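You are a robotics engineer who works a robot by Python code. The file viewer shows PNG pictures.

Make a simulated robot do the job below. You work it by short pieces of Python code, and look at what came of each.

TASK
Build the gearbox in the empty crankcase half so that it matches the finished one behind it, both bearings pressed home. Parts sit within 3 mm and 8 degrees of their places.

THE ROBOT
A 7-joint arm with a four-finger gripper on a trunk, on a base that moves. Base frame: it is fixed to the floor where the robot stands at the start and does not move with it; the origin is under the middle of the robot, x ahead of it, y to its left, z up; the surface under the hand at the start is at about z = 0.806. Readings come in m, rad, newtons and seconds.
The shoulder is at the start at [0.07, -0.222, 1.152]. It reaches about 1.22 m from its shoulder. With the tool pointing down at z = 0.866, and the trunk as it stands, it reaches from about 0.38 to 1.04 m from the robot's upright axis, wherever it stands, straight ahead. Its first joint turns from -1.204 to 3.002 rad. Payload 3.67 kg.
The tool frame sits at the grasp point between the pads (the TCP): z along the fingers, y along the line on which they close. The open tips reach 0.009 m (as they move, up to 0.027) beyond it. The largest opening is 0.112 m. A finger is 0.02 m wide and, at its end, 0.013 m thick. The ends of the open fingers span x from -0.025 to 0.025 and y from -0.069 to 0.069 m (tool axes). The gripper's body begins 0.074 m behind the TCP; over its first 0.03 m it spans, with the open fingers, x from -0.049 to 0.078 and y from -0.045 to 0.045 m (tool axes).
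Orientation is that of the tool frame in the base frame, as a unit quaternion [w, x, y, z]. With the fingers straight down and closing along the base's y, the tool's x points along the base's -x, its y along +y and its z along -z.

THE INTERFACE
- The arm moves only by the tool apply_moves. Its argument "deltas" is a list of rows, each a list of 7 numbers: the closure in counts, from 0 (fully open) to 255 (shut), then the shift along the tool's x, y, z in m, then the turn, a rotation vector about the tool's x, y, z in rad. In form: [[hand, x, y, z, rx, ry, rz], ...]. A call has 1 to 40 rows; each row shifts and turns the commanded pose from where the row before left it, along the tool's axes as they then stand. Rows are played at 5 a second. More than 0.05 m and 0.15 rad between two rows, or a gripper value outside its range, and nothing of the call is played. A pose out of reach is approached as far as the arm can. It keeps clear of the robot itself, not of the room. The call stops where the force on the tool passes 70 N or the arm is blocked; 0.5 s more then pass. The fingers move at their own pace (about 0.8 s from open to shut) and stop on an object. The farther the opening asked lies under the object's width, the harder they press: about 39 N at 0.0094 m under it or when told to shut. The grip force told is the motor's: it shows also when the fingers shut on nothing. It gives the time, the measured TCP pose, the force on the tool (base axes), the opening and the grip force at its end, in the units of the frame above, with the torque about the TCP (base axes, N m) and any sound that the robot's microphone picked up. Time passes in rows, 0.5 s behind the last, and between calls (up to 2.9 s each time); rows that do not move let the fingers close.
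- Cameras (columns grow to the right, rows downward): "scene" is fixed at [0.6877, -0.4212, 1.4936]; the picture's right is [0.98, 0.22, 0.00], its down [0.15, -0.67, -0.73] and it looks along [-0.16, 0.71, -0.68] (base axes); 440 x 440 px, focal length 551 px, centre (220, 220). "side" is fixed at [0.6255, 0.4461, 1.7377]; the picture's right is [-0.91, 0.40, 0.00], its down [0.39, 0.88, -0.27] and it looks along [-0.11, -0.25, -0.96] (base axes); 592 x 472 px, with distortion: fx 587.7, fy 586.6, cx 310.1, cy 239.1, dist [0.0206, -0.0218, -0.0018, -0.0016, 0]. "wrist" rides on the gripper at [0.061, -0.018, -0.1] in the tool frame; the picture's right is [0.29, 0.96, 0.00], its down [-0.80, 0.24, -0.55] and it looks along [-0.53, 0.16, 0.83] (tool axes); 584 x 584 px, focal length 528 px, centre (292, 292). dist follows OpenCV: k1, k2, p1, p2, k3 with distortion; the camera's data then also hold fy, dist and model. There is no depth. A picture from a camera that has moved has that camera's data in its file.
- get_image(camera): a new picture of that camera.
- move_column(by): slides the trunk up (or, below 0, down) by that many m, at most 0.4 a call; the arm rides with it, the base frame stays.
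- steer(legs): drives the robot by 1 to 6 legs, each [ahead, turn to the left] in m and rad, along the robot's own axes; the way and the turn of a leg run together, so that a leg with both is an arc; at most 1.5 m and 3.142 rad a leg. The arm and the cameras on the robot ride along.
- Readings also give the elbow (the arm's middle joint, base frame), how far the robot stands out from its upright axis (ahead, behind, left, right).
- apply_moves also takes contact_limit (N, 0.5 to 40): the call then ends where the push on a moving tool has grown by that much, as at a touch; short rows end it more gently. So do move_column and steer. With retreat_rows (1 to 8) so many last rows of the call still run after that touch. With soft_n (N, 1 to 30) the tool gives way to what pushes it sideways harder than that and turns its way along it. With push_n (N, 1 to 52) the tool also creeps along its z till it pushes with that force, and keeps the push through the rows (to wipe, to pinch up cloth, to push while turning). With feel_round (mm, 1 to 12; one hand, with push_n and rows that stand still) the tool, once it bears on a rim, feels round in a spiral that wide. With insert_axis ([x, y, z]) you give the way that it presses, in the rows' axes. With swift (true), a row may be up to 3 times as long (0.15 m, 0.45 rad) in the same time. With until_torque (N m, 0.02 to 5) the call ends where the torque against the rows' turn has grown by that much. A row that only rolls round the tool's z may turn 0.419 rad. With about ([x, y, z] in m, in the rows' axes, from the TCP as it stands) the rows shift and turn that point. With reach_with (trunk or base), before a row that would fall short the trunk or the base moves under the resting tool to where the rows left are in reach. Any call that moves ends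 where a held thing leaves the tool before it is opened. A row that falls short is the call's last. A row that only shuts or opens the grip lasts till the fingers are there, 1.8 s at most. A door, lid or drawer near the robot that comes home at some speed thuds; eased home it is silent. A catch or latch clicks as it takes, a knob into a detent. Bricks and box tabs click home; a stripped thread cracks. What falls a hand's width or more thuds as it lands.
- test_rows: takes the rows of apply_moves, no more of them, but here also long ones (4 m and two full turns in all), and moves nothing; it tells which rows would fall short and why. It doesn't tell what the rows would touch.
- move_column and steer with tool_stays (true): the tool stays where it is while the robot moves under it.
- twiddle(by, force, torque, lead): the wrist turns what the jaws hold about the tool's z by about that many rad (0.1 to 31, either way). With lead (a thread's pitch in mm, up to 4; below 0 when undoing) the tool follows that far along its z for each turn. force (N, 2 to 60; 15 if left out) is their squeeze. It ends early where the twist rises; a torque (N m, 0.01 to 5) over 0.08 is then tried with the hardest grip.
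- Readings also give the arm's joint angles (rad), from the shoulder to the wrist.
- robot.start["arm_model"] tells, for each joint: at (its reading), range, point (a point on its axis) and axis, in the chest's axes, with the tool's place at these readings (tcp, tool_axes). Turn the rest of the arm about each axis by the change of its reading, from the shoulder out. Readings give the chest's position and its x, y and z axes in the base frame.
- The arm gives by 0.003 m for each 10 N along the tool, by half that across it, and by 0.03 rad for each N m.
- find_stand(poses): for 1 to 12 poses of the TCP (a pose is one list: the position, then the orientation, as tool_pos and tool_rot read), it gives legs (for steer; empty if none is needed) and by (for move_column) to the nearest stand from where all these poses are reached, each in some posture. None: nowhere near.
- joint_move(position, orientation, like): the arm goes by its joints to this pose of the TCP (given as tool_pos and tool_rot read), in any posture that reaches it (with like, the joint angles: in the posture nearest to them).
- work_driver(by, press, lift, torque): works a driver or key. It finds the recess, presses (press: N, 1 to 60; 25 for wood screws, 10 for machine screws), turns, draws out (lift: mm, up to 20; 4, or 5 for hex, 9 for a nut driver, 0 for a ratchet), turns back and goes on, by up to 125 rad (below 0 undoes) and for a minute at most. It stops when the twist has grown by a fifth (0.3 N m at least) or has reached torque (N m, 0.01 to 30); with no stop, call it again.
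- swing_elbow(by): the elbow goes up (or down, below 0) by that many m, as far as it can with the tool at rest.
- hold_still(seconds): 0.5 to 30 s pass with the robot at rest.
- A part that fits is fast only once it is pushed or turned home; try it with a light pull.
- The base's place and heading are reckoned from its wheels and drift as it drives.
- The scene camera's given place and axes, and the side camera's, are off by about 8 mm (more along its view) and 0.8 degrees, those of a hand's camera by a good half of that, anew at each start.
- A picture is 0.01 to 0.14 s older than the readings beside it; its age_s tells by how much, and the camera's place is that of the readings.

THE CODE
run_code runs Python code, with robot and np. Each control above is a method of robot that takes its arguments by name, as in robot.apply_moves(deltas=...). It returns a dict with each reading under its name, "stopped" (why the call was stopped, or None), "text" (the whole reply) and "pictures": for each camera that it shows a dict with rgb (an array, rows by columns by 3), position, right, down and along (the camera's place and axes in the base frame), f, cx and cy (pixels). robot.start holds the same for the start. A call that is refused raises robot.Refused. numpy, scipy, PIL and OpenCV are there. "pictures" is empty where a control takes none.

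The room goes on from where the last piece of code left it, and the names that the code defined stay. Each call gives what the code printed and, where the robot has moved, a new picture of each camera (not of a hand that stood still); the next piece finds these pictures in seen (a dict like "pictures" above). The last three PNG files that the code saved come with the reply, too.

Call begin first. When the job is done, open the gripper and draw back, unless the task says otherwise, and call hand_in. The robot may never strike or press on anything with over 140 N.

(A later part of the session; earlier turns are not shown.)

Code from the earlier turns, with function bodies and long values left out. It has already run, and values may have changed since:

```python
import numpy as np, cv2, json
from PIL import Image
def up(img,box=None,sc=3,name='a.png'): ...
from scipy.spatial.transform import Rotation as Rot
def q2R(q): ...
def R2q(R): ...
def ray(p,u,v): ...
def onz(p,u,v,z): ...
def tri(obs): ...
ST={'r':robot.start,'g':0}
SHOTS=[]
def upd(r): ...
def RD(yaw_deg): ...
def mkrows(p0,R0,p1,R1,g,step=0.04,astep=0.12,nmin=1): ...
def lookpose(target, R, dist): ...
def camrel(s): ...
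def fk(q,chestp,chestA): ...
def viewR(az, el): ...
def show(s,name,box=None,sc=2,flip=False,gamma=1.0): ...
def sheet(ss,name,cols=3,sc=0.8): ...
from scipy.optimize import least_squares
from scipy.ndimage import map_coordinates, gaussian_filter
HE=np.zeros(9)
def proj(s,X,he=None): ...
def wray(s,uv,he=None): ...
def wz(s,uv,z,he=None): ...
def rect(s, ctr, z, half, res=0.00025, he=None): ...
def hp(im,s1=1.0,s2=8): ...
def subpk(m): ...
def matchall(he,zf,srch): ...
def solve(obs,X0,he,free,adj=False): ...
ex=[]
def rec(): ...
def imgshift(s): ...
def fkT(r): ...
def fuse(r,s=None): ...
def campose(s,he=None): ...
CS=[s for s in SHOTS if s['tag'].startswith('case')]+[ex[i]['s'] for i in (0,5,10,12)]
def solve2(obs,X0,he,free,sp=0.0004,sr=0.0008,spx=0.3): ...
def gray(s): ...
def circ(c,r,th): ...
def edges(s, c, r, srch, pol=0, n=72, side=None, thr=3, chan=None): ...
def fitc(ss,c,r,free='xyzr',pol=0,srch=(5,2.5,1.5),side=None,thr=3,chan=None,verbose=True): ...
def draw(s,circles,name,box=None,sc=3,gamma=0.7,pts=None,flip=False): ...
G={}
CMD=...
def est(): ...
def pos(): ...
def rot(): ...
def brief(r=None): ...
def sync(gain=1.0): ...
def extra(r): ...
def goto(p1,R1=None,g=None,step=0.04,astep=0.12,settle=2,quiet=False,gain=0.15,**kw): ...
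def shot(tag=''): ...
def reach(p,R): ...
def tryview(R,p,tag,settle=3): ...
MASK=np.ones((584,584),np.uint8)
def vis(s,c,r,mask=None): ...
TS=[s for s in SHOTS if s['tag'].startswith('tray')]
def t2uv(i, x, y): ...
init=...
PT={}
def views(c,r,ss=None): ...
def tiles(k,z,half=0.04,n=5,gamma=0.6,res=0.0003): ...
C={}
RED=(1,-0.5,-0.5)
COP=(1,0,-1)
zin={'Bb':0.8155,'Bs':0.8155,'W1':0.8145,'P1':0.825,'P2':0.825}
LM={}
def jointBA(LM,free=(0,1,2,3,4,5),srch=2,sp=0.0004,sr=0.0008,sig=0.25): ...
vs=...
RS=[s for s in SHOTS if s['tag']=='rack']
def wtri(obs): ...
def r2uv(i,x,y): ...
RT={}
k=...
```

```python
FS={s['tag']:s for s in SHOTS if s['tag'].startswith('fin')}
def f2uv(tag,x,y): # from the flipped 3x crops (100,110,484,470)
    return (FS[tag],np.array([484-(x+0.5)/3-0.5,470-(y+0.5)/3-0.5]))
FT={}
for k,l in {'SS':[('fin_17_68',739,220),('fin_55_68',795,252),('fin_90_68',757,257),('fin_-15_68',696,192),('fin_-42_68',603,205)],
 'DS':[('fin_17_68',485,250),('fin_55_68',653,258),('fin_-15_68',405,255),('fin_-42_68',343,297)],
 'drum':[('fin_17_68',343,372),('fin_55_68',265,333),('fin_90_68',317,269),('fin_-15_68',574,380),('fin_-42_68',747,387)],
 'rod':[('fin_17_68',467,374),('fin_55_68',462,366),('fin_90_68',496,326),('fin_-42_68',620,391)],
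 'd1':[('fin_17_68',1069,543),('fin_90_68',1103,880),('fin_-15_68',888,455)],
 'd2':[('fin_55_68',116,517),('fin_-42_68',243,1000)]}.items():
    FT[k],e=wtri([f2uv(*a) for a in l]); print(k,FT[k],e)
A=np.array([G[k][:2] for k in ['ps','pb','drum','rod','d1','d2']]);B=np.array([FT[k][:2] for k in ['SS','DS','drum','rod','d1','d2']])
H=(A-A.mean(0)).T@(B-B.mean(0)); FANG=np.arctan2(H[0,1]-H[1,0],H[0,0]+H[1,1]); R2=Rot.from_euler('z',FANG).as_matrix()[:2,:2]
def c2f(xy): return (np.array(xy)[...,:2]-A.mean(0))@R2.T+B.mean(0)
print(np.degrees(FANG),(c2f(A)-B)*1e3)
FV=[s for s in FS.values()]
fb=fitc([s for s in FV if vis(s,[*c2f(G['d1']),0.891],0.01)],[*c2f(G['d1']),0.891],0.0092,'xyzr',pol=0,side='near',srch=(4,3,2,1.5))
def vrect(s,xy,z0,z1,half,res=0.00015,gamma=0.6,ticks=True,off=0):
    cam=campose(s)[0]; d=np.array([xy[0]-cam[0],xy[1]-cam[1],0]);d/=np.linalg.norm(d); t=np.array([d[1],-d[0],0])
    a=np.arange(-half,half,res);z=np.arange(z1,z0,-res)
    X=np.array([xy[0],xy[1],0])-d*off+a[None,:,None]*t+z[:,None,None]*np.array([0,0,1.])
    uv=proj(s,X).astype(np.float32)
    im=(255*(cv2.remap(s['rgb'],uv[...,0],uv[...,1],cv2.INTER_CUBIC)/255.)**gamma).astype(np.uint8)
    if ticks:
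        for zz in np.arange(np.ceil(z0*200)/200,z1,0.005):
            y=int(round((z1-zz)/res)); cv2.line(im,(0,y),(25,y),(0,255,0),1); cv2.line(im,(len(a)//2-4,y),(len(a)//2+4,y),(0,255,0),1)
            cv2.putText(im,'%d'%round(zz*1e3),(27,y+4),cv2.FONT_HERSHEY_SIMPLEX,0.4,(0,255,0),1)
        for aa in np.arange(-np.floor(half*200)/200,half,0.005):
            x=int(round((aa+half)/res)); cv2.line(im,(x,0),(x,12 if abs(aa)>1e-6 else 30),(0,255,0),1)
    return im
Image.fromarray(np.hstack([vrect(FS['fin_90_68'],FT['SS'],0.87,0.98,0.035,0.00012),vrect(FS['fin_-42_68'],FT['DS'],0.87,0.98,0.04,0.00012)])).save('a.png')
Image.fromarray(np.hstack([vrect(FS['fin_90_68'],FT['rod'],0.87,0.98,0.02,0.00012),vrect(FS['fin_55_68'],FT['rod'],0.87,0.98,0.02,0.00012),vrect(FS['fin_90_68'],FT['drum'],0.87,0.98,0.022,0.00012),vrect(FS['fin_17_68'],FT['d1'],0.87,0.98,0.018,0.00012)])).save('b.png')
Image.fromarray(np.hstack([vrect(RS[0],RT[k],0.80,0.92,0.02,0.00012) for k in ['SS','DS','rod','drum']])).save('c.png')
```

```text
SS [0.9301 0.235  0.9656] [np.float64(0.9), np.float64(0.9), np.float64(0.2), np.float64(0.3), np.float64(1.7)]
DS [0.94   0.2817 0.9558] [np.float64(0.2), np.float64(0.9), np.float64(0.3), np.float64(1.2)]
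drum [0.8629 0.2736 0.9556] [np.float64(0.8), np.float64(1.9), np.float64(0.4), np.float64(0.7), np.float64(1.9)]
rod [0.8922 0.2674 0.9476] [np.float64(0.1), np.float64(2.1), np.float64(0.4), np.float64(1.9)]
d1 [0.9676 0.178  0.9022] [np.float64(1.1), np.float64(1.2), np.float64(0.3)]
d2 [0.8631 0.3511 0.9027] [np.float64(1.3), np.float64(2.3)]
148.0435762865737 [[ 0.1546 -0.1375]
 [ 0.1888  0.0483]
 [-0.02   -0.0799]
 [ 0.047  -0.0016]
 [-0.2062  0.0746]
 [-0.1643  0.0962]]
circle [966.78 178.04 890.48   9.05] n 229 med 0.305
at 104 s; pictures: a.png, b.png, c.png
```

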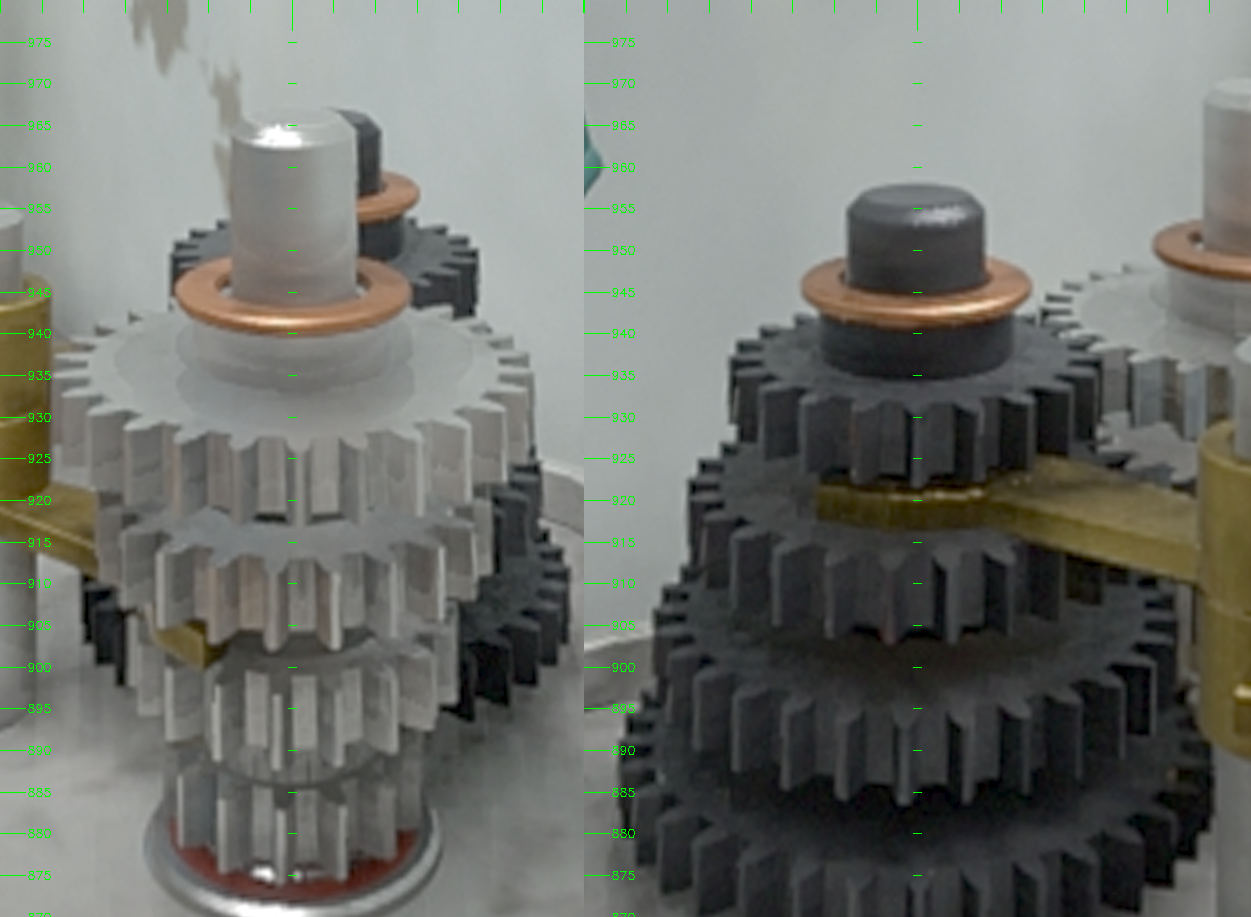

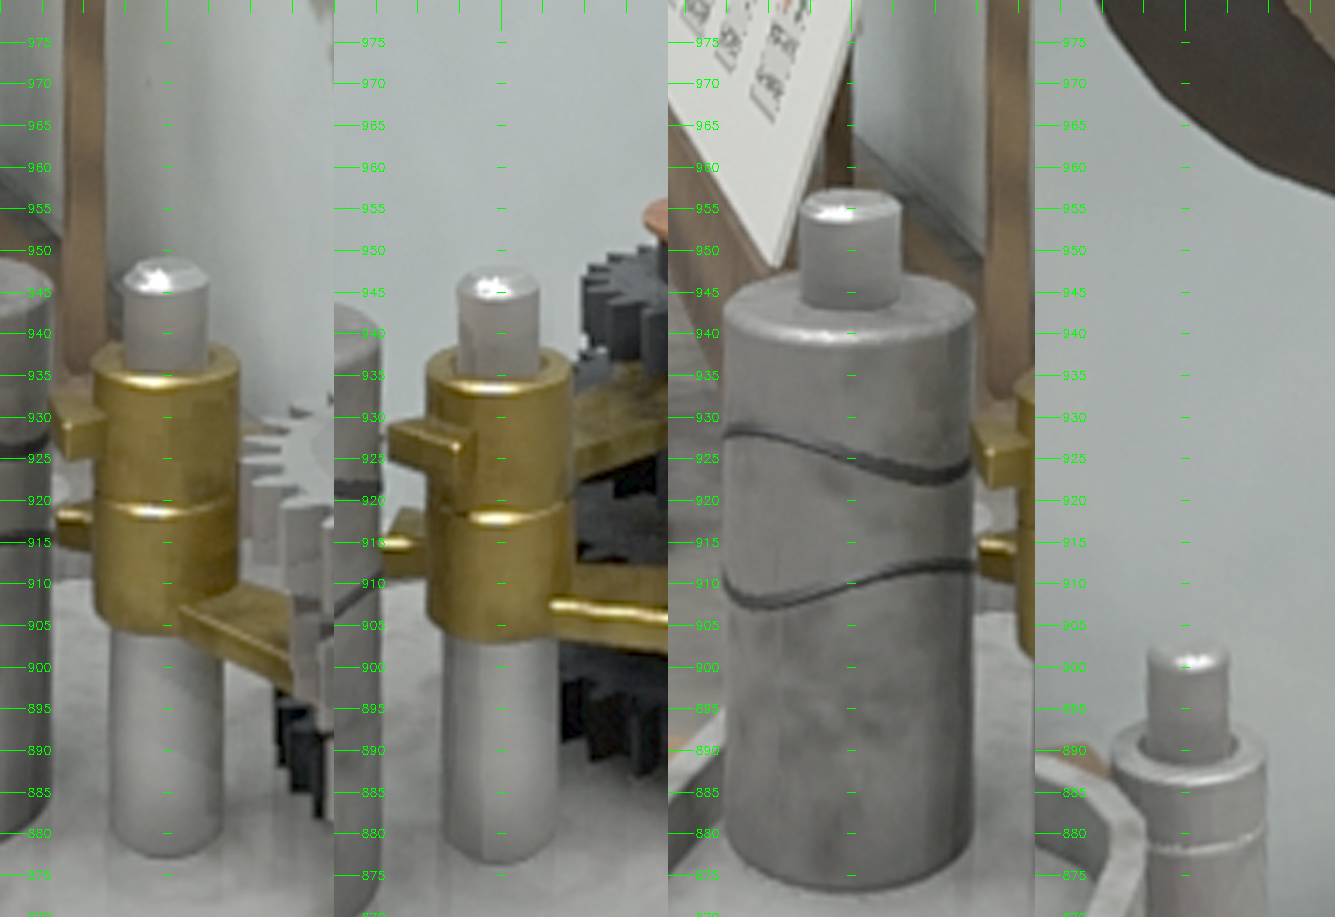

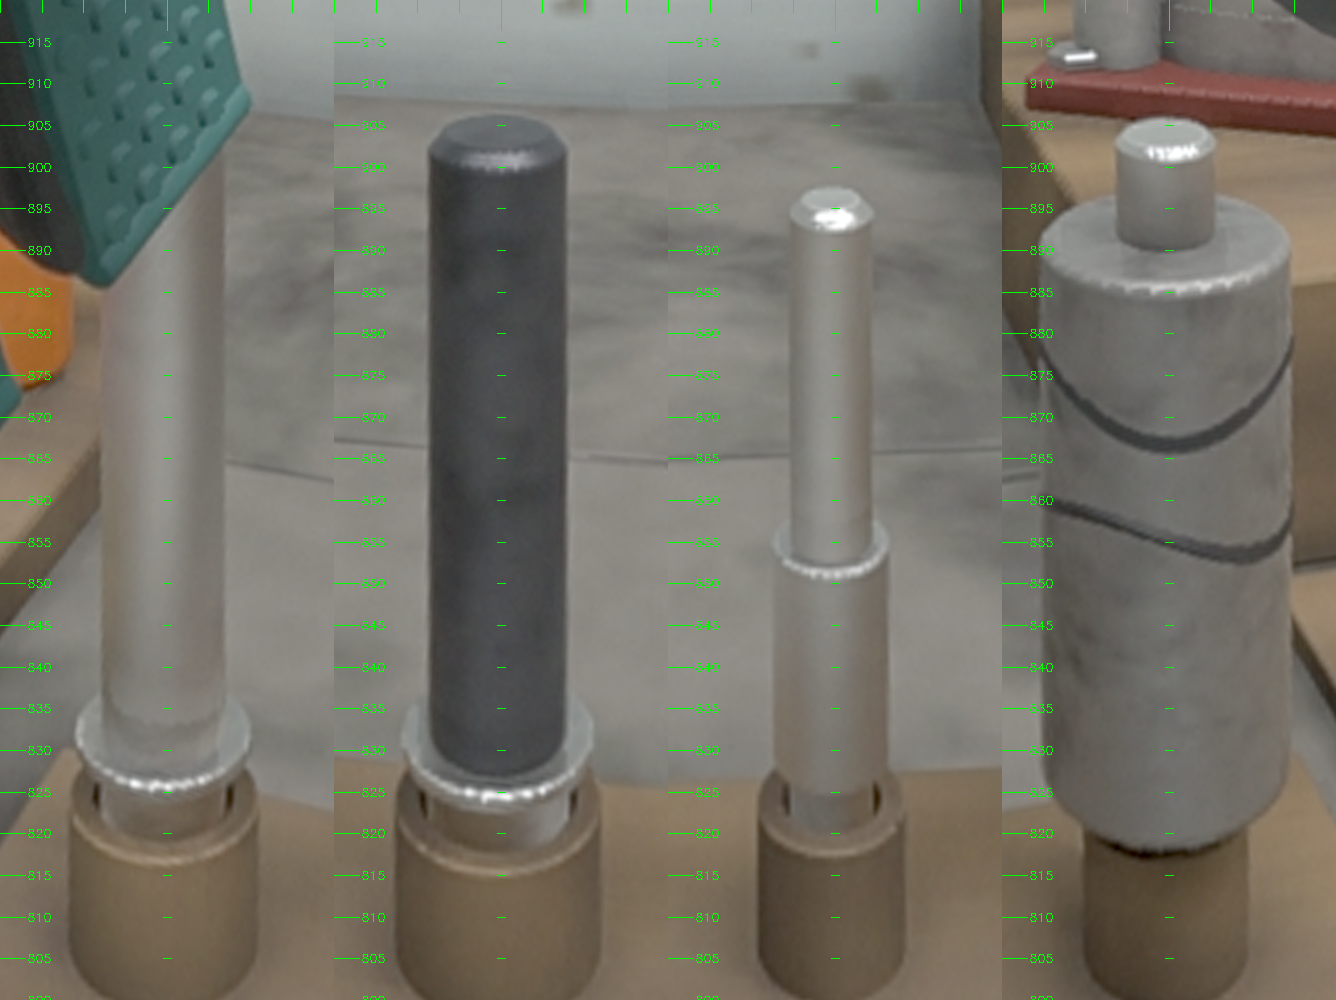

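```python
goto([0.56,0.22,0.98],RD(3),quiet=True)
GS=[]
for g in [100,160,200,230,255]:
    ST['g']=g; r=upd(robot.apply_moves(deltas=[[g,0,0,0,0,0,0]]*4)); print(g,r['width'],r['grasp_force'])
    GS.append(shot('grip%d'%g))
sheet(GS,'a.png',3,0.8)
r=robot.get_image(camera='scene'); up(r['pictures']['scene']['rgb'],(170,60,330,260),6,'b.png')
show(GS[-1],'c.png',None,2,False,0.6)
```

```text
100 0.0681 0.0
160 0.0418 0.1
200 0.024 0.1
230 0.0108 0.1
255 0.0001 32.1
at 112 s; pictures: scene, wrist, side, a.png, b.png, c.png
```

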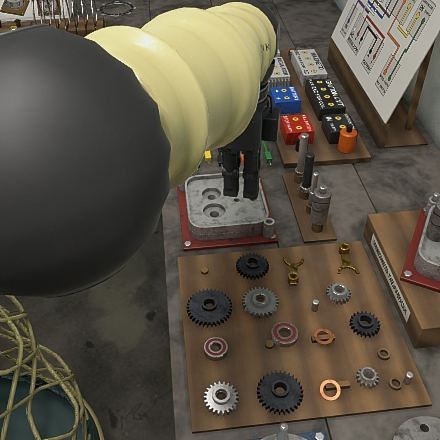

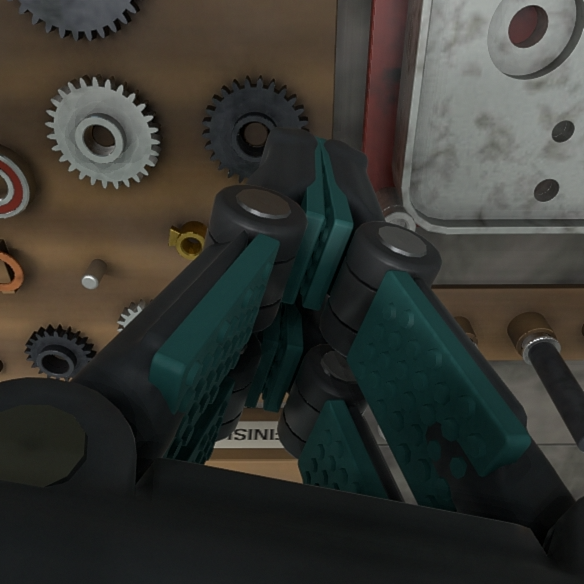

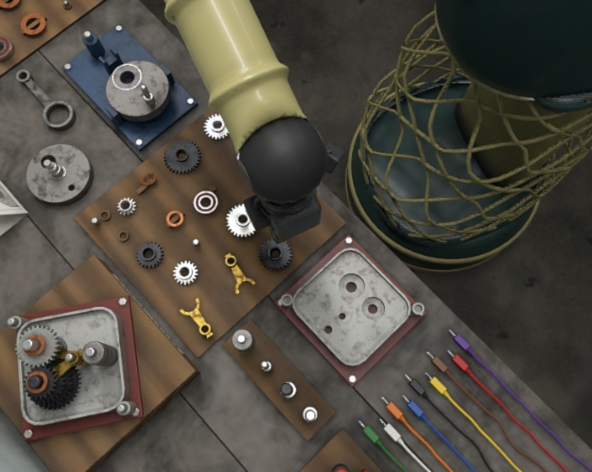

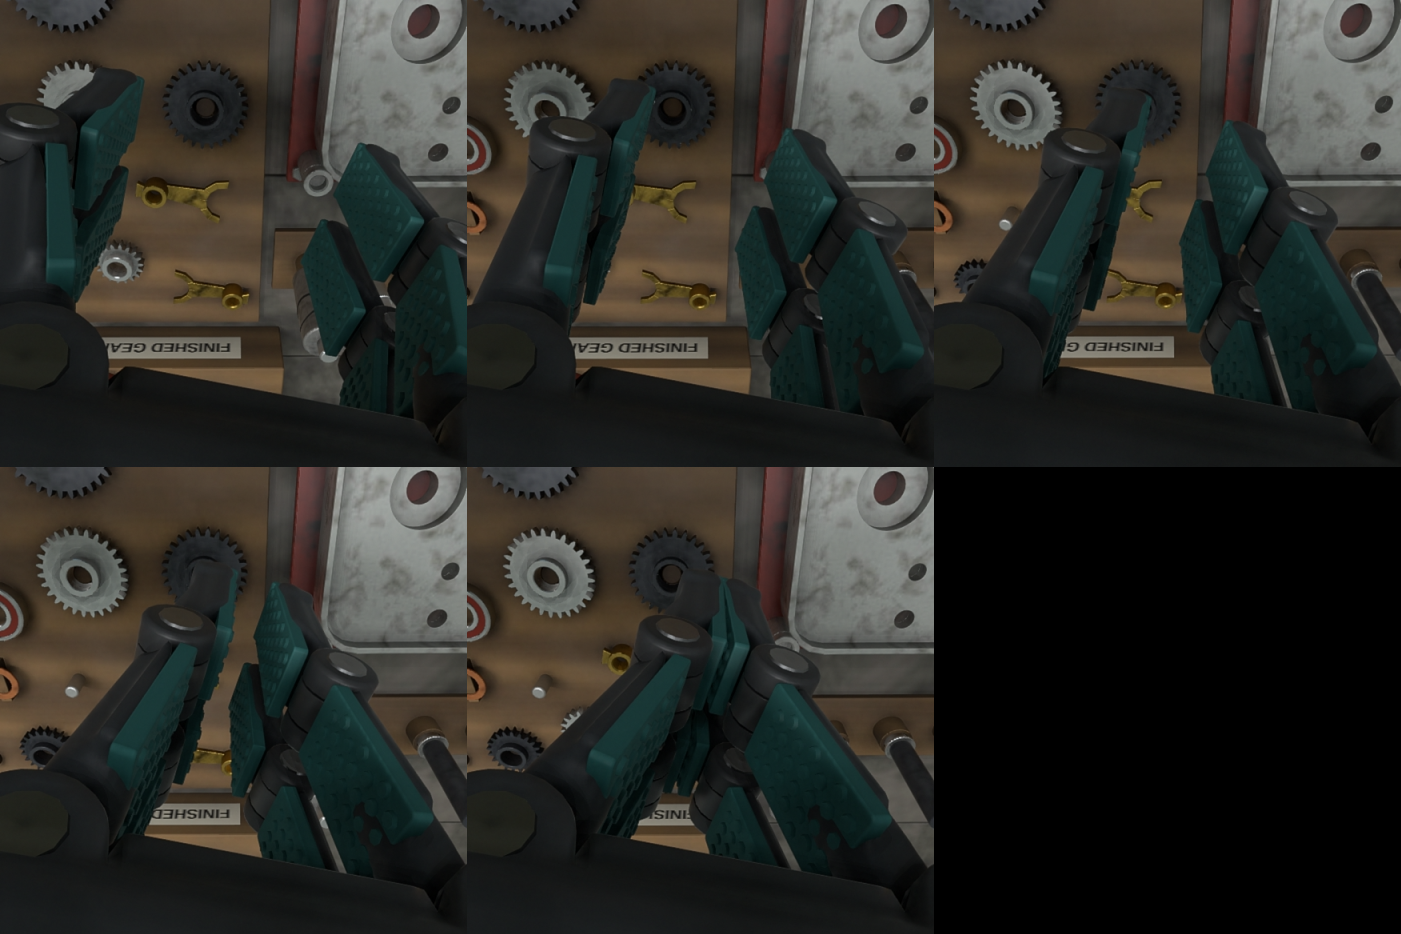

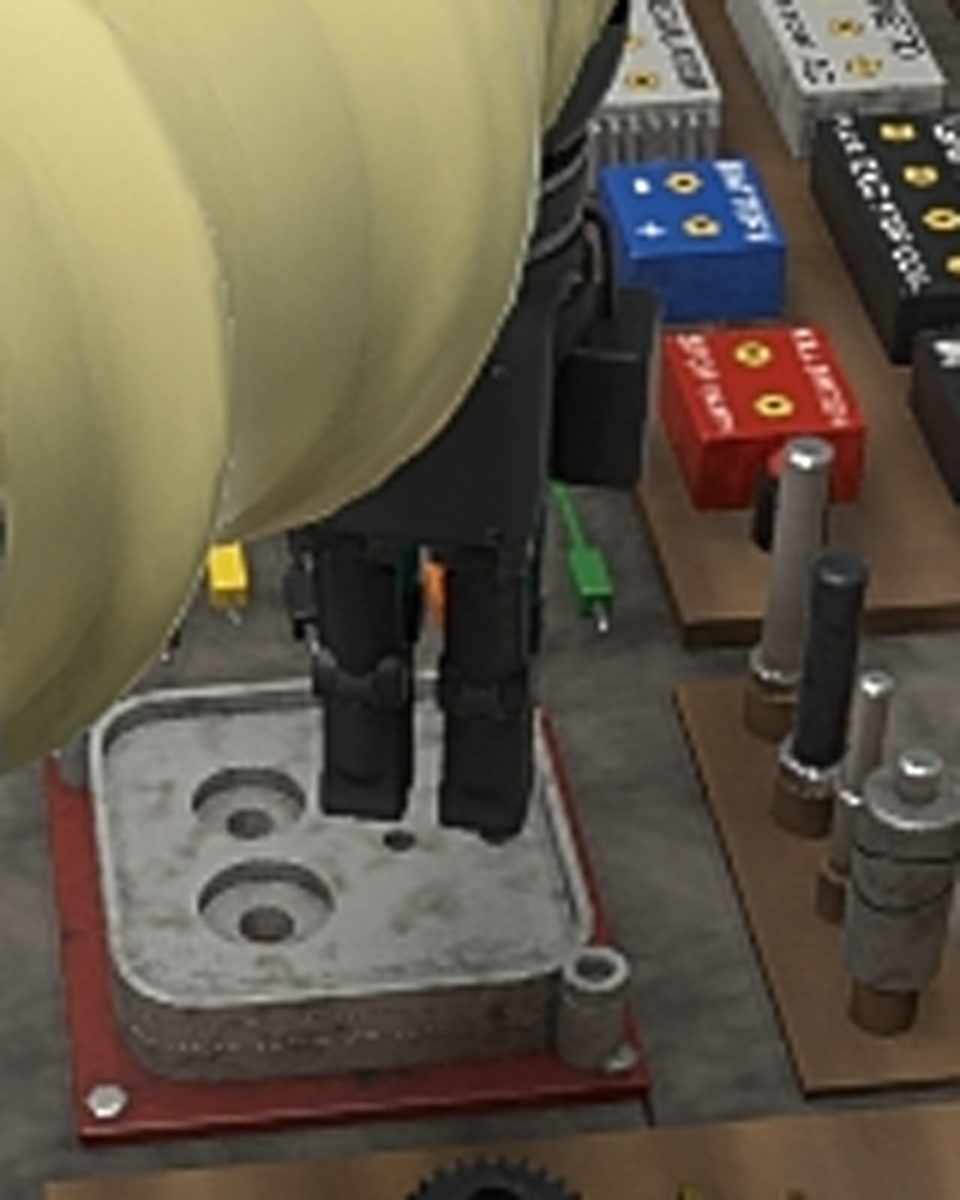

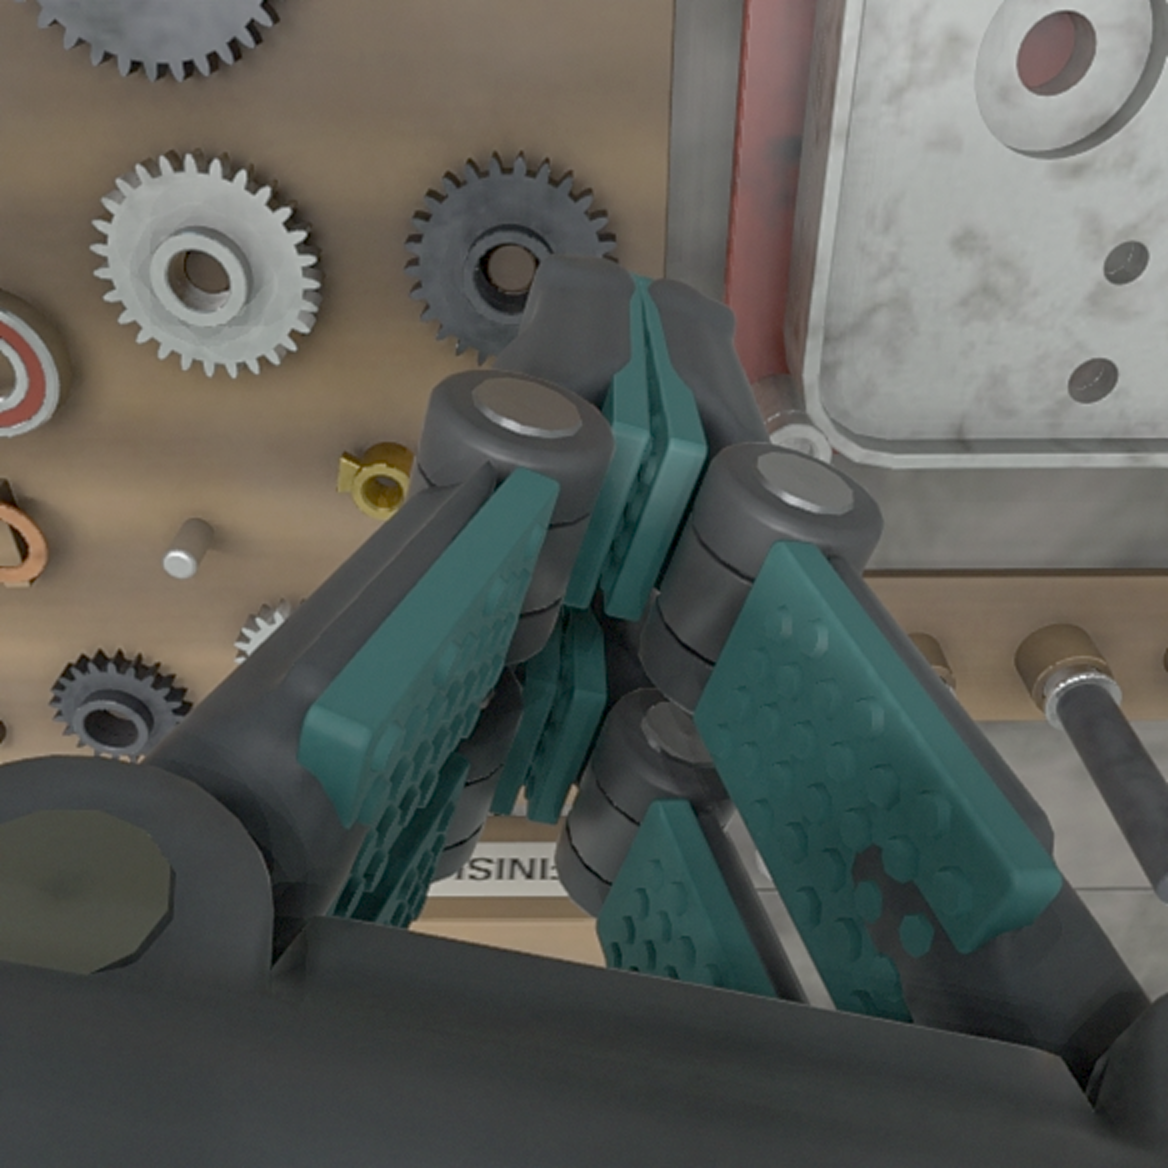

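```python
def toolshot(s):
    t={k:s[k] for k in ('rgb','f','cx','cy')}; t['P']=np.zeros(3); t['R']=np.eye(3)
    if 'g' in s: t['g']=s['g']
    return t
def padrect(s,y,res=0.00012):
    t=toolshot(s); xs=np.arange(-0.032,0.032,res); zs=np.arange(-0.015,0.035,res)
    X=np.stack(np.broadcast_arrays(xs[None,:],y,zs[:,None]),-1); uv=proj(t,X).astype(np.float32)
    im=(255*(cv2.remap(s['rgb'],uv[...,0],uv[...,1],cv2.INTER_CUBIC)/255.)**0.6).astype(np.uint8)
    for x in np.arange(-30,31,5):
        for z in np.arange(-10,31,5):
            cv2.circle(im,(int(round((x/1e3+0.032)/res)),int(round((z/1e3+0.015)/res))),2 if (x==0 or z==0) else 1,(255,255,0),-1)
    cv2.putText(im,'w=%.1f'%(s['w']*1e3),(5,15),cv2.FONT_HERSHEY_SIMPLEX,0.5,(255,255,0),1)
    return im
ims=[padrect(s,s['w']/2) for s in [TS[0]]+GS[:4]]+[padrect(GS[0],-GS[0]['w']/2)]
Image.fromarray(np.vstack([np.hstack(ims[i:i+2]) for i in (0,2,4)])).save('a.png')
print(campose(toolshot(GS[0]))[0])
ST['g']=0; r=upd(robot.apply_moves(deltas=[[0,0,0,0,0,0,0]]*2))
```

```text
[ 0.0624 -0.0184 -0.1046]
at 113 s; pictures: scene, wrist, side, a.png
```

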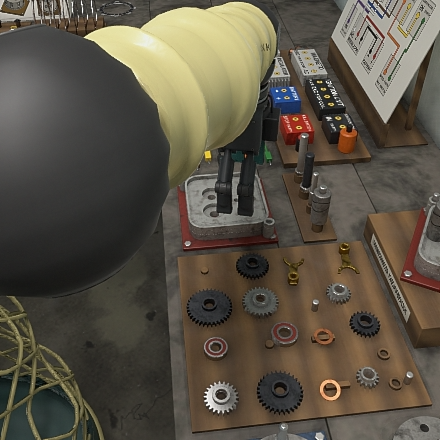

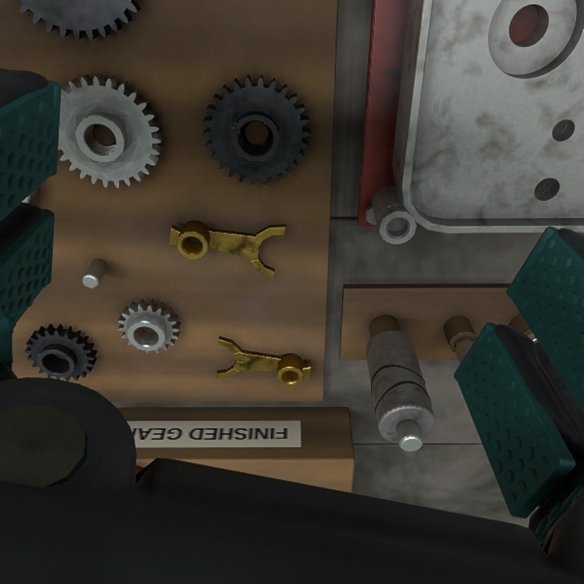

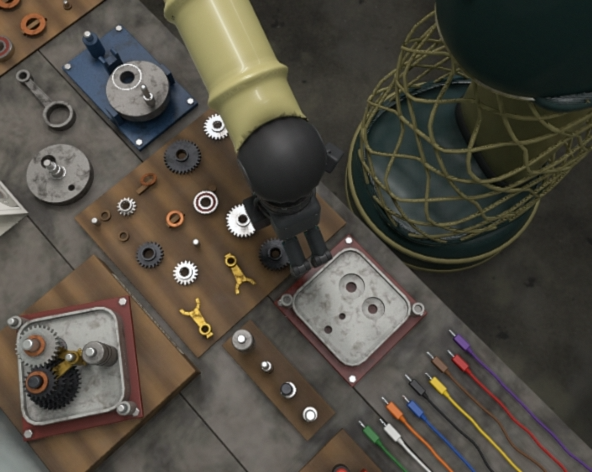

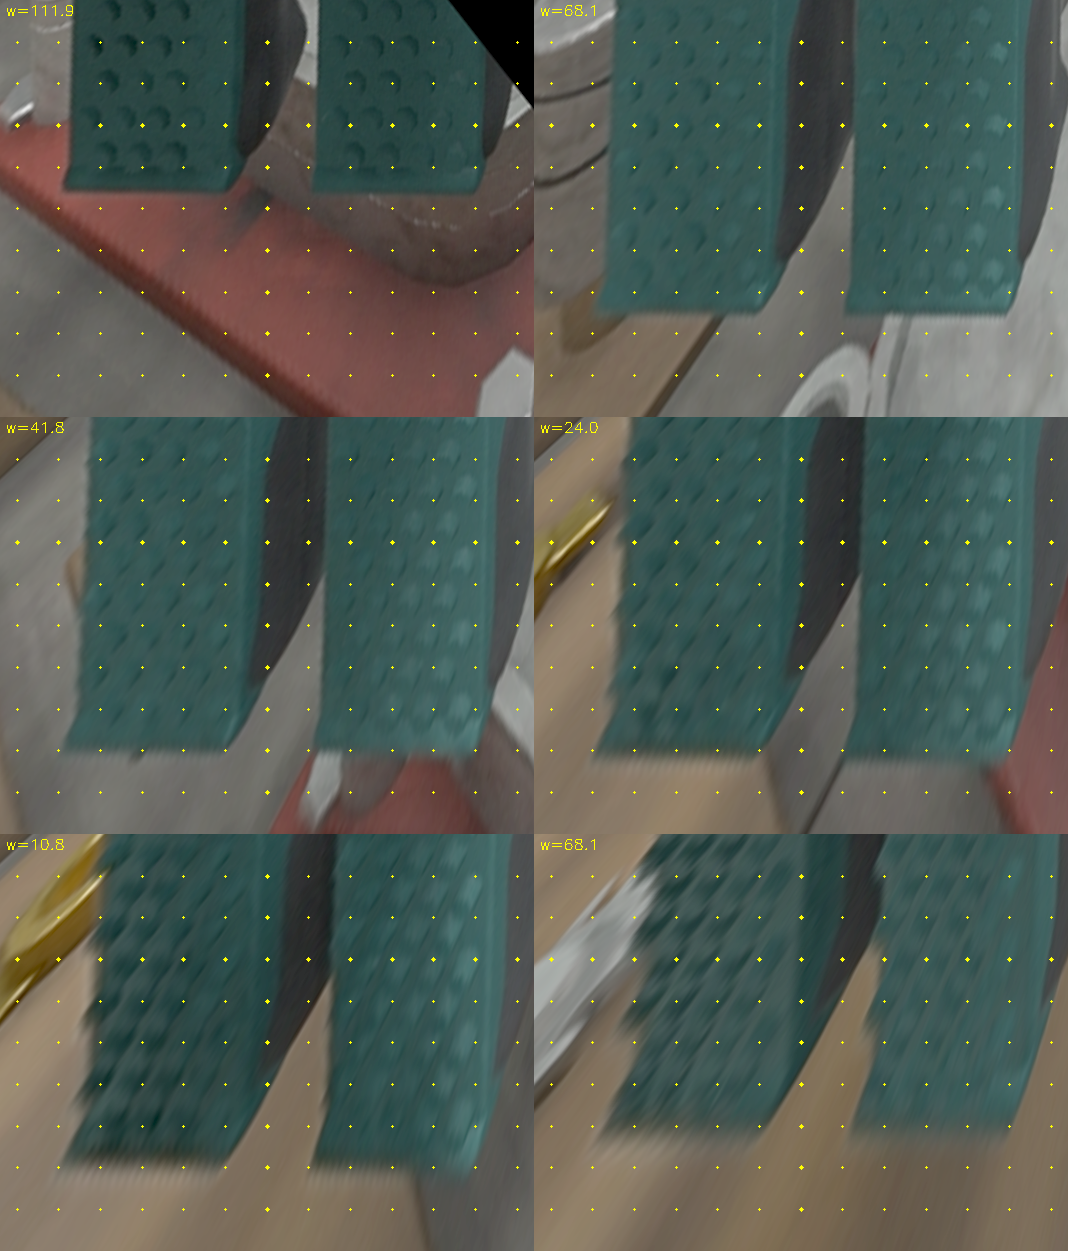

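```python
ZF=0.830
CO=(G['d1'][:2]+G['d2'][:2])/2
ux=np.r_[(G['drum'][:2]-(G['pb'][:2]+G['ps'][:2])/2),0]; ux/=np.linalg.norm(ux); uy=np.array([-ux[1],ux[0],0]); CANG=np.degrees(np.arctan2(ux[1],ux[0])); print(CO,CANG)
MRES=0.0004;MH=0.095
ms=[];ws=[]
for s in CS[:12]:
    im,X=rect(s,CO,ZF,MH,MRES); uv=proj(s,X)
    ok=(uv>3).all(-1)&(uv<580).all(-1); ok&=MASK[np.clip(uv[...,1],0,583).astype(int),np.clip(uv[...,0],0,583).astype(int)]>0
    # hidden by the rim?
    cam=campose(s)[0]; Y=X+(cam-X)*(0.011/(cam[2]-ZF)); a=np.abs((Y[...,:2]-CO)@ux[:2]);b=np.abs((Y[...,:2]-CO)@uy[:2])
    ok&=(a<0.068)&(b<0.068)
    ms.append(np.log(im.astype(np.float32).mean(2)+5)); ms[-1]=np.where(ok,ms[-1]-gaussian_filter(ms[-1],10),np.nan)
MAP=np.nan_to_num(np.nanmedian(np.array(ms),0)).astype(np.float32); MX=X
MAPs=gaussian_filter(MAP,1.0)
a=np.abs((MX[...,:2]-CO)@ux[:2]);b=np.abs((MX[...,:2]-CO)@uy[:2])
good=(a<0.060)&(b<0.060)&(np.hypot(np.maximum(a-0.04,0),np.maximum(b-0.04,0))<0.02)
for k in ['pb','ps','rod','drum']: good&=np.linalg.norm(MX[...,:2]-G[k][:2],axis=-1)>G[k][3]+0.009
PH=14;PP=[]
for i in range(PH,MAP.shape[0]-PH,16):
    for j in range(PH,MAP.shape[1]-PH,16):
        if good[i,j]:
            T=MAPs[i-PH:i+PH+1,j-PH:j+PH+1]; gy,gx=np.gradient(T); ev=np.linalg.eigvalsh([[(gx*gx).mean(),(gx*gy).mean()],[(gx*gy).mean(),(gy*gy).mean()]])
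            if ev[0]>6e-6: PP.append((i,j))
print(len(PP))
v=np.clip(128+MAP*600,0,255).astype(np.uint8); v=cv2.cvtColor(v,cv2.COLOR_GRAY2RGB)
for i,j in PP: cv2.circle(v,(j,i),1,(255,0,0),-1)
up(v,None,2,'a.png')
def localize(s,verbose=True,srch=8,nmin=0.8):
    s['adj']=np.zeros(6)
    im=rect(s,CO,ZF,MH,MRES)[0]; g=np.log(im.astype(np.float32).mean(2)+5); g=gaussian_filter(g-gaussian_filter(g,10),1.0)
    Xs=[];U=[]
    for i,j in PP:
        i0=i-PH-srch;j0=j-PH-srch
        r=subpk(cv2.matchTemplate(g[i0:i+PH+srch+1,j0:j+PH+srch+1],MAPs[i-PH:i+PH+1,j-PH:j+PH+1],cv2.TM_CCOEFF_NORMED))
        if r is None or r[2]<nmin: continue
        Xs.append(MX[i,j]); U.append(proj(s,MX[i,j]-np.array([r[0]-srch,r[1]-srch,0])*MRES))
    if len(Xs)<4:
        if verbose: print('localize failed',len(Xs))
        del s['adj']; return None
    Xs=np.array(Xs);U=np.array(U)
    def f(x):
        s['adj']=x; return np.r_[(proj(s,Xs)-U).ravel()/0.5,x/[.0005,.0005,.0004,.0008,.0008,.001]]
    x=np.zeros(6)
    for it in range(2): x=least_squares(f,x,loss='soft_l1' if it==0 else 'cauchy',f_scale=1.5,x_scale=1e-3).x
    e=f(x)[:-6]*0.5
    if verbose: print('loc n=%d adj=%s med=%.2fpx'%(len(Xs),np.round(x*1e3,2),np.median(np.abs(e))))
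    return x
def spose(s):
    a=s.get('adj',np.zeros(6)); return s['P']+a[:3],Rot.from_rotvec(a[3:]).as_matrix()@s['R']
for e_ in ex[1:5]: localize(e_['s'])
def W2G(w): return float(np.clip(255*(1-w/0.112),0,255))
tp=np.r_[CO,0]+0.035*ux-0.035*uy
goto([tp[0],tp[1],0.90],RD(20),g=W2G(0.026)); goto([tp[0],tp[1],0.864],settle=3)
s=shot('t'); localize(s); print(spose(s)[0]*1e3)
r=upd(robot.apply_moves(deltas=[[ST['g'],0,0,0.001,0,0,0]]*12,contact_limit=3)); print(r['text']); brief()
s=shot('t'); localize(s); print(spose(s)[0]*1e3)
```

```text
[0.5064 0.3377] 20.07373798320463
code25:14: RuntimeWarning: All-NaN slice encountered
  MAP=np.nan_to_num(np.nanmedian(np.array(ms),0)).astype(np.float32); MX=X
203
loc n=167 adj=[-0.44  0.18 -0.28 -0.32 -0.73 -0.5 ] med=0.07px
loc n=169 adj=[-0.4  -0.37 -0.14 -0.16 -0.63 -0.25] med=0.07px
loc n=172 adj=[-0.81  0.51 -0.67 -0.18 -0.29 -0.23] med=0.08px
loc n=173 adj=[-0.36 -0.25 -0.63 -0.88 -0.55 -0.42] med=0.07px
t=114.9 p=[549.6 317.  900.3] dcmd=[-1.6  0.2  0.3] dR=[-0.1  0.2  0.1] F=[0.1, -0.2, -0.3] T=[-0.02, 0.0, -0.01] w=0.0256 gf=0.0 stop=None
t=115.8 p=[550.4 315.9 865.4] dcmd=[-0.9 -1.   1.4] dR=[-0.1  0.1  0. ] F=[0.7, -0.4, 0.0] T=[-0.02, 0.02, 0.0] w=0.0256 gf=0.1 stop=None
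loc n=22 adj=[-0.59 -0.02 -0.04 -0.01  0.15  0.01] med=0.47px
[549.7119 316.1039 865.311 ]
time: 117.9
tool_pos: [0.552, 0.3161, 0.8575]
tool_rot: [-0.002, -0.173, 0.985, -0.001]
ft_force: [0.1, 0.5, 0.4]
torque: [0.0, -0.01, 0.01]
width: 0.0256
grasp_force: 0.1
joint angles: [1.798, -0.11, 1.216, 1.669, -1.363, -1.182, 1.346]
elbow: [0.5714, -0.1294, 1.2537]
joints allow a turn about the tool's z of: [1.745, -4.363]
trunk travel left (down, up): [-0.6, 0.24]
robot x, y, heading: [-0.0044, 0.0031, -0.003]
stands out: [0.655, 0.28, 0.37, 0.3]
chest position: [0.0003, -0.0001, 1.1526]
chest axes: [[1.0, 0.0, -0.0002], [0.0, 1.0, 0.0001], [0.0002, -0.0001, 1.0]]
stopped in row 8: the force on the tool changed by as much as was asked; the commanded pose now lies on the row's line, as far along as the tool got
t=117.9 p=[551.5 316.3 857.8] dcmd=[ 0.4 -0.4 -6.4] dR=[-0.1  0.1  0. ] F=[0.1, 0.5, 0.4] T=[0.0, -0.01, 0.01] w=0.0256 gf=0.1 stop=stopped in row 8: the force on the tool changed by as much as was asked; the commanded pose now lies on the row's line, as far along as the tool got
loc n=17 adj=[ 0.35  0.86 -0.34  0.12 -0.2   0.45] med=0.42px
[552.2375 316.9128 857.3024]
at 118 s; pictures: scene, wrist, side, a.png
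```

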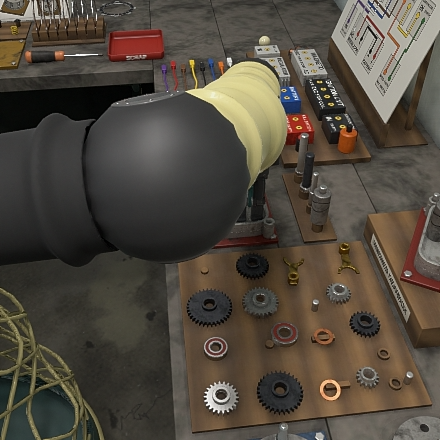

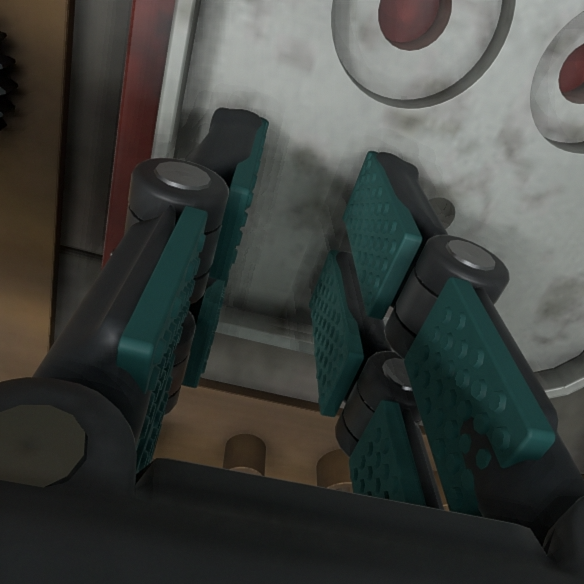

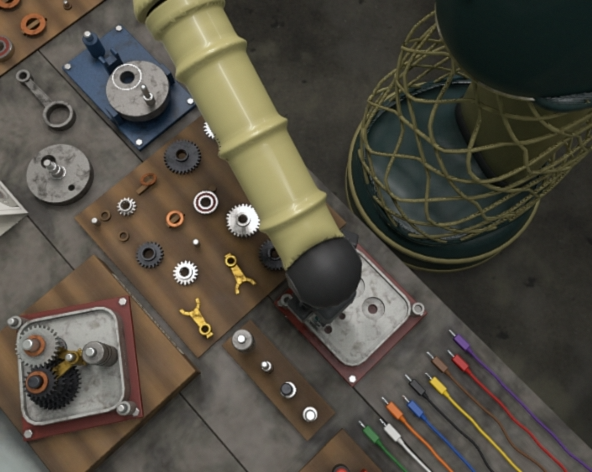

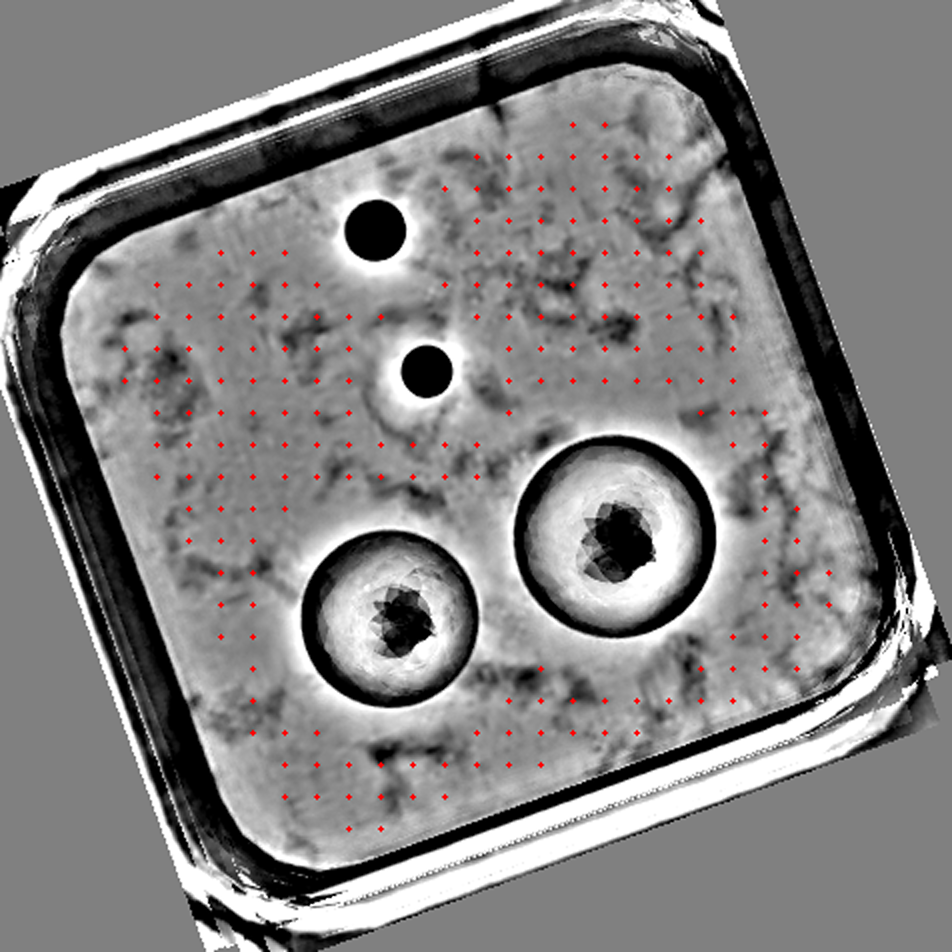

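```python
CMD['p']=np.array([tp[0],tp[1],0.8575]); CMD['R']=RD(20)
goto([tp[0],tp[1],0.90],quiet=True,gain=0)
goto([0.47,0.325,0.91],RD(20),g=0,gain=0,settle=3)
def probe(lbl):
    s=shot('t'); localize(s,False); p,R=spose(s)
    print('%-12s'%lbl,'err',np.round((p-CMD['p'])*1e3,2),'rot',np.round(Rot.from_matrix(R@CMD['R'].T).as_rotvec()*1e3,1),'fk-img',np.round((s['P']-p)*1e3,1),ST['r']['chest position'][2],ST['r']['joint angles']); SHOTS.pop()
probe('start')
for i in range(2): upd(robot.apply_moves(deltas=[[0]*7]*5)); probe('wait')
for i in range(6): goto(CMD['p']+[0,0,-0.002],quiet=True,gain=0); probe('down2')
for i in range(3): goto(CMD['p']+[0,0,0.004],quiet=True,gain=0); probe('up4')
for i in range(2): goto(CMD['p']+[0,0,-0.006],quiet=True,gain=0,step=0.001,contact_limit=5); probe('slow down6')
for i in range(4): goto(CMD['p']+[0.0005,0,0],quiet=True,gain=0); probe('x.5')
for i in range(4): goto(CMD['p']+[-0.0005,0,0],quiet=True,gain=0); probe('x-.5')
for i in range(3): goto(CMD['p']+[0,0.0005,0],quiet=True,gain=0); probe('y.5')
```

```text
t=120.1 p=[472.2 325.1 909.3] dcmd=[ 2.2  0.1 -0.7] dR=[-0.1 -0.1  0. ] F=[0.2, -0.6, 0.3] T=[0.04, 0.05, -0.01] w=0.1122 gf=0.1 stop=None
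start        err [ 2.41 -0.62 -0.41] rot [-1.8 -1.   0.1] fk-img [ 0.   0.6 -0.1] 1.1515 [1.888, -0.134, 1.283, 1.803, -1.321, -1.19, 1.492]
wait         err [ 2.55 -0.56 -0.51] rot [-2.2  0.7  0.2] fk-img [-0.4  0.4 -0.4] 1.1515 [1.887, -0.134, 1.283, 1.803, -1.319, -1.19, 1.492]
wait         err [ 2.52 -0.52 -0.51] rot [-2.5  0.6  0.2] fk-img [-0.3  0.4 -0.4] 1.1515 [1.887, -0.134, 1.283, 1.803, -1.319, -1.19, 1.492]
down2        err [ 1.64 -0.79 -0.85] rot [-1.8  0.1  0.5] fk-img [ 0.2 -0.3 -0.5] 1.1515 [1.887, -0.134, 1.279, 1.805, -1.323, -1.187, 1.494]
down2        err [ 1.9  -0.69  0.01] rot [-2.7  0.5  0.2] fk-img [-0.1  0.6 -0.5] 1.1515 [1.885, -0.136, 1.278, 1.803, -1.323, -1.187, 1.494]
down2        err [ 1.72  0.16 -0.19] rot [-2.1  0.   0.1] fk-img [ 0.9 -0.4 -0.3] 1.1515 [1.885, -0.138, 1.274, 1.801, -1.325, -1.183, 1.494]
down2        err [2.08 0.17 0.02] rot [-2.6  0.3  0.3] fk-img [-0.2  0.2 -0.4] 1.1515 [1.883, -0.14, 1.272, 1.801, -1.326, -1.182, 1.494]
down2        err [1.83 0.44 0.4 ] rot [-3.   0.4  0.1] fk-img [ 1.  -0.2 -0.2] 1.1511 [1.874, -0.138, 1.276, 1.799, -1.333, -1.189, 1.497]
down2        err [ 1.22 -0.06  0.  ] rot [-2.2  0.4  0.3] fk-img [ 0.3 -0.1 -0.6] 1.1511 [1.874, -0.14, 1.272, 1.801, -1.335, -1.183, 1.499]
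up4          err [ 1.51 -0.05  0.01] rot [-2.1  0.1  0.5] fk-img [-0.   0.2  0.1] 1.1511 [1.88, -0.138, 1.278, 1.803, -1.33, -1.187, 1.497]
up4          err [ 0.66 -0.29 -0.1 ] rot [-2.1 -0.3  0.2] fk-img [0.2 0.3 0.3] 1.1511 [1.885, -0.136, 1.281, 1.805, -1.325, -1.189, 1.497]
up4          err [ 0.77 -0.38 -0.14] rot [-2.3 -0.  -0.2] fk-img [0.4 0.3 0.1] 1.1511 [1.89, -0.134, 1.285, 1.805, -1.319, -1.19, 1.496]
slow down6   err [ 1.44 -0.29  0.44] rot [-2.2  0.2  0.1] fk-img [0.3 0.2 0. ] 1.1511 [1.887, -0.138, 1.276, 1.803, -1.323, -1.183, 1.494]
slow down6   err [ 1.02  0.2  -0.38] rot [-2.5  0.6  0.3] fk-img [ 0.4  0.2 -0.4] 1.1506 [1.874, -0.14, 1.272, 1.801, -1.335, -1.183, 1.499]
x.5          err [ 0.53  0.17 -0.35] rot [-2.7  0.5  0.2] fk-img [ 0.4  0.2 -0.4] 1.1507 [1.874, -0.14, 1.272, 1.801, -1.335, -1.183, 1.499]
x.5          err [ 1.17  0.32 -0.51] rot [-2.   0.6  0.4] fk-img [ 0.3  0.2 -0.1] 1.1507 [1.874, -0.14, 1.272, 1.799, -1.335, -1.183, 1.497]
x.5          err [ 0.65  0.31 -0.49] rot [-2.1  0.6  0.5] fk-img [ 0.3  0.2 -0.1] 1.1507 [1.874, -0.14, 1.272, 1.799, -1.335, -1.183, 1.497]
x.5          err [ 1.54 -0.39 -0.64] rot [-2.6  0.7  0.2] fk-img [-0.3  0.3 -0.5] 1.1507 [1.874, -0.138, 1.271, 1.799, -1.333, -1.183, 1.494]
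x-.5         err [ 0.98  0.33 -0.86] rot [-2.6  1.   0.4] fk-img [ 0.   0.2 -0.6] 1.1507 [1.874, -0.14, 1.271, 1.799, -1.333, -1.182, 1.496]
x-.5         err [ 1.55  0.26 -0.84] rot [-2.2  0.9  0.3] fk-img [ 0.   0.3 -0.6] 1.1507 [1.874, -0.14, 1.271, 1.799, -1.333, -1.182, 1.496]
x-.5         err [ 1.27 -0.02 -0.02] rot [-2.1  0.7  0.5] fk-img [-0.   0.2 -0.2] 1.1506 [1.876, -0.14, 1.272, 1.801, -1.333, -1.182, 1.497]
x-.5         err [ 0.83 -0.24 -0.21] rot [-2.8  0.6  0.2] fk-img [-0.2  0.2 -0.5] 1.1507 [1.876, -0.14, 1.271, 1.803, -1.333, -1.182, 1.499]
y.5          err [ 0.86  0.25 -0.45] rot [-2.6  0.4  0.1] fk-img [ 0.2 -0.2 -0.7] 1.1507 [1.876, -0.141, 1.271, 1.801, -1.333, -1.182, 1.499]
y.5          err [ 0.8  -0.26 -0.45] rot [-2.5  0.4  0.1] fk-img [ 0.2 -0.3 -0.7] 1.1507 [1.876, -0.141, 1.271, 1.801, -1.333, -1.182, 1.499]
y.5          err [ 0.86  0.34 -0.62] rot [-3.   0.6 -0.3] fk-img [ 0.4  0.1 -0.3] 1.1507 [1.876, -0.143, 1.271, 1.799, -1.332, -1.182, 1.499]
at 140 s; pictures: scene, wrist, side
```

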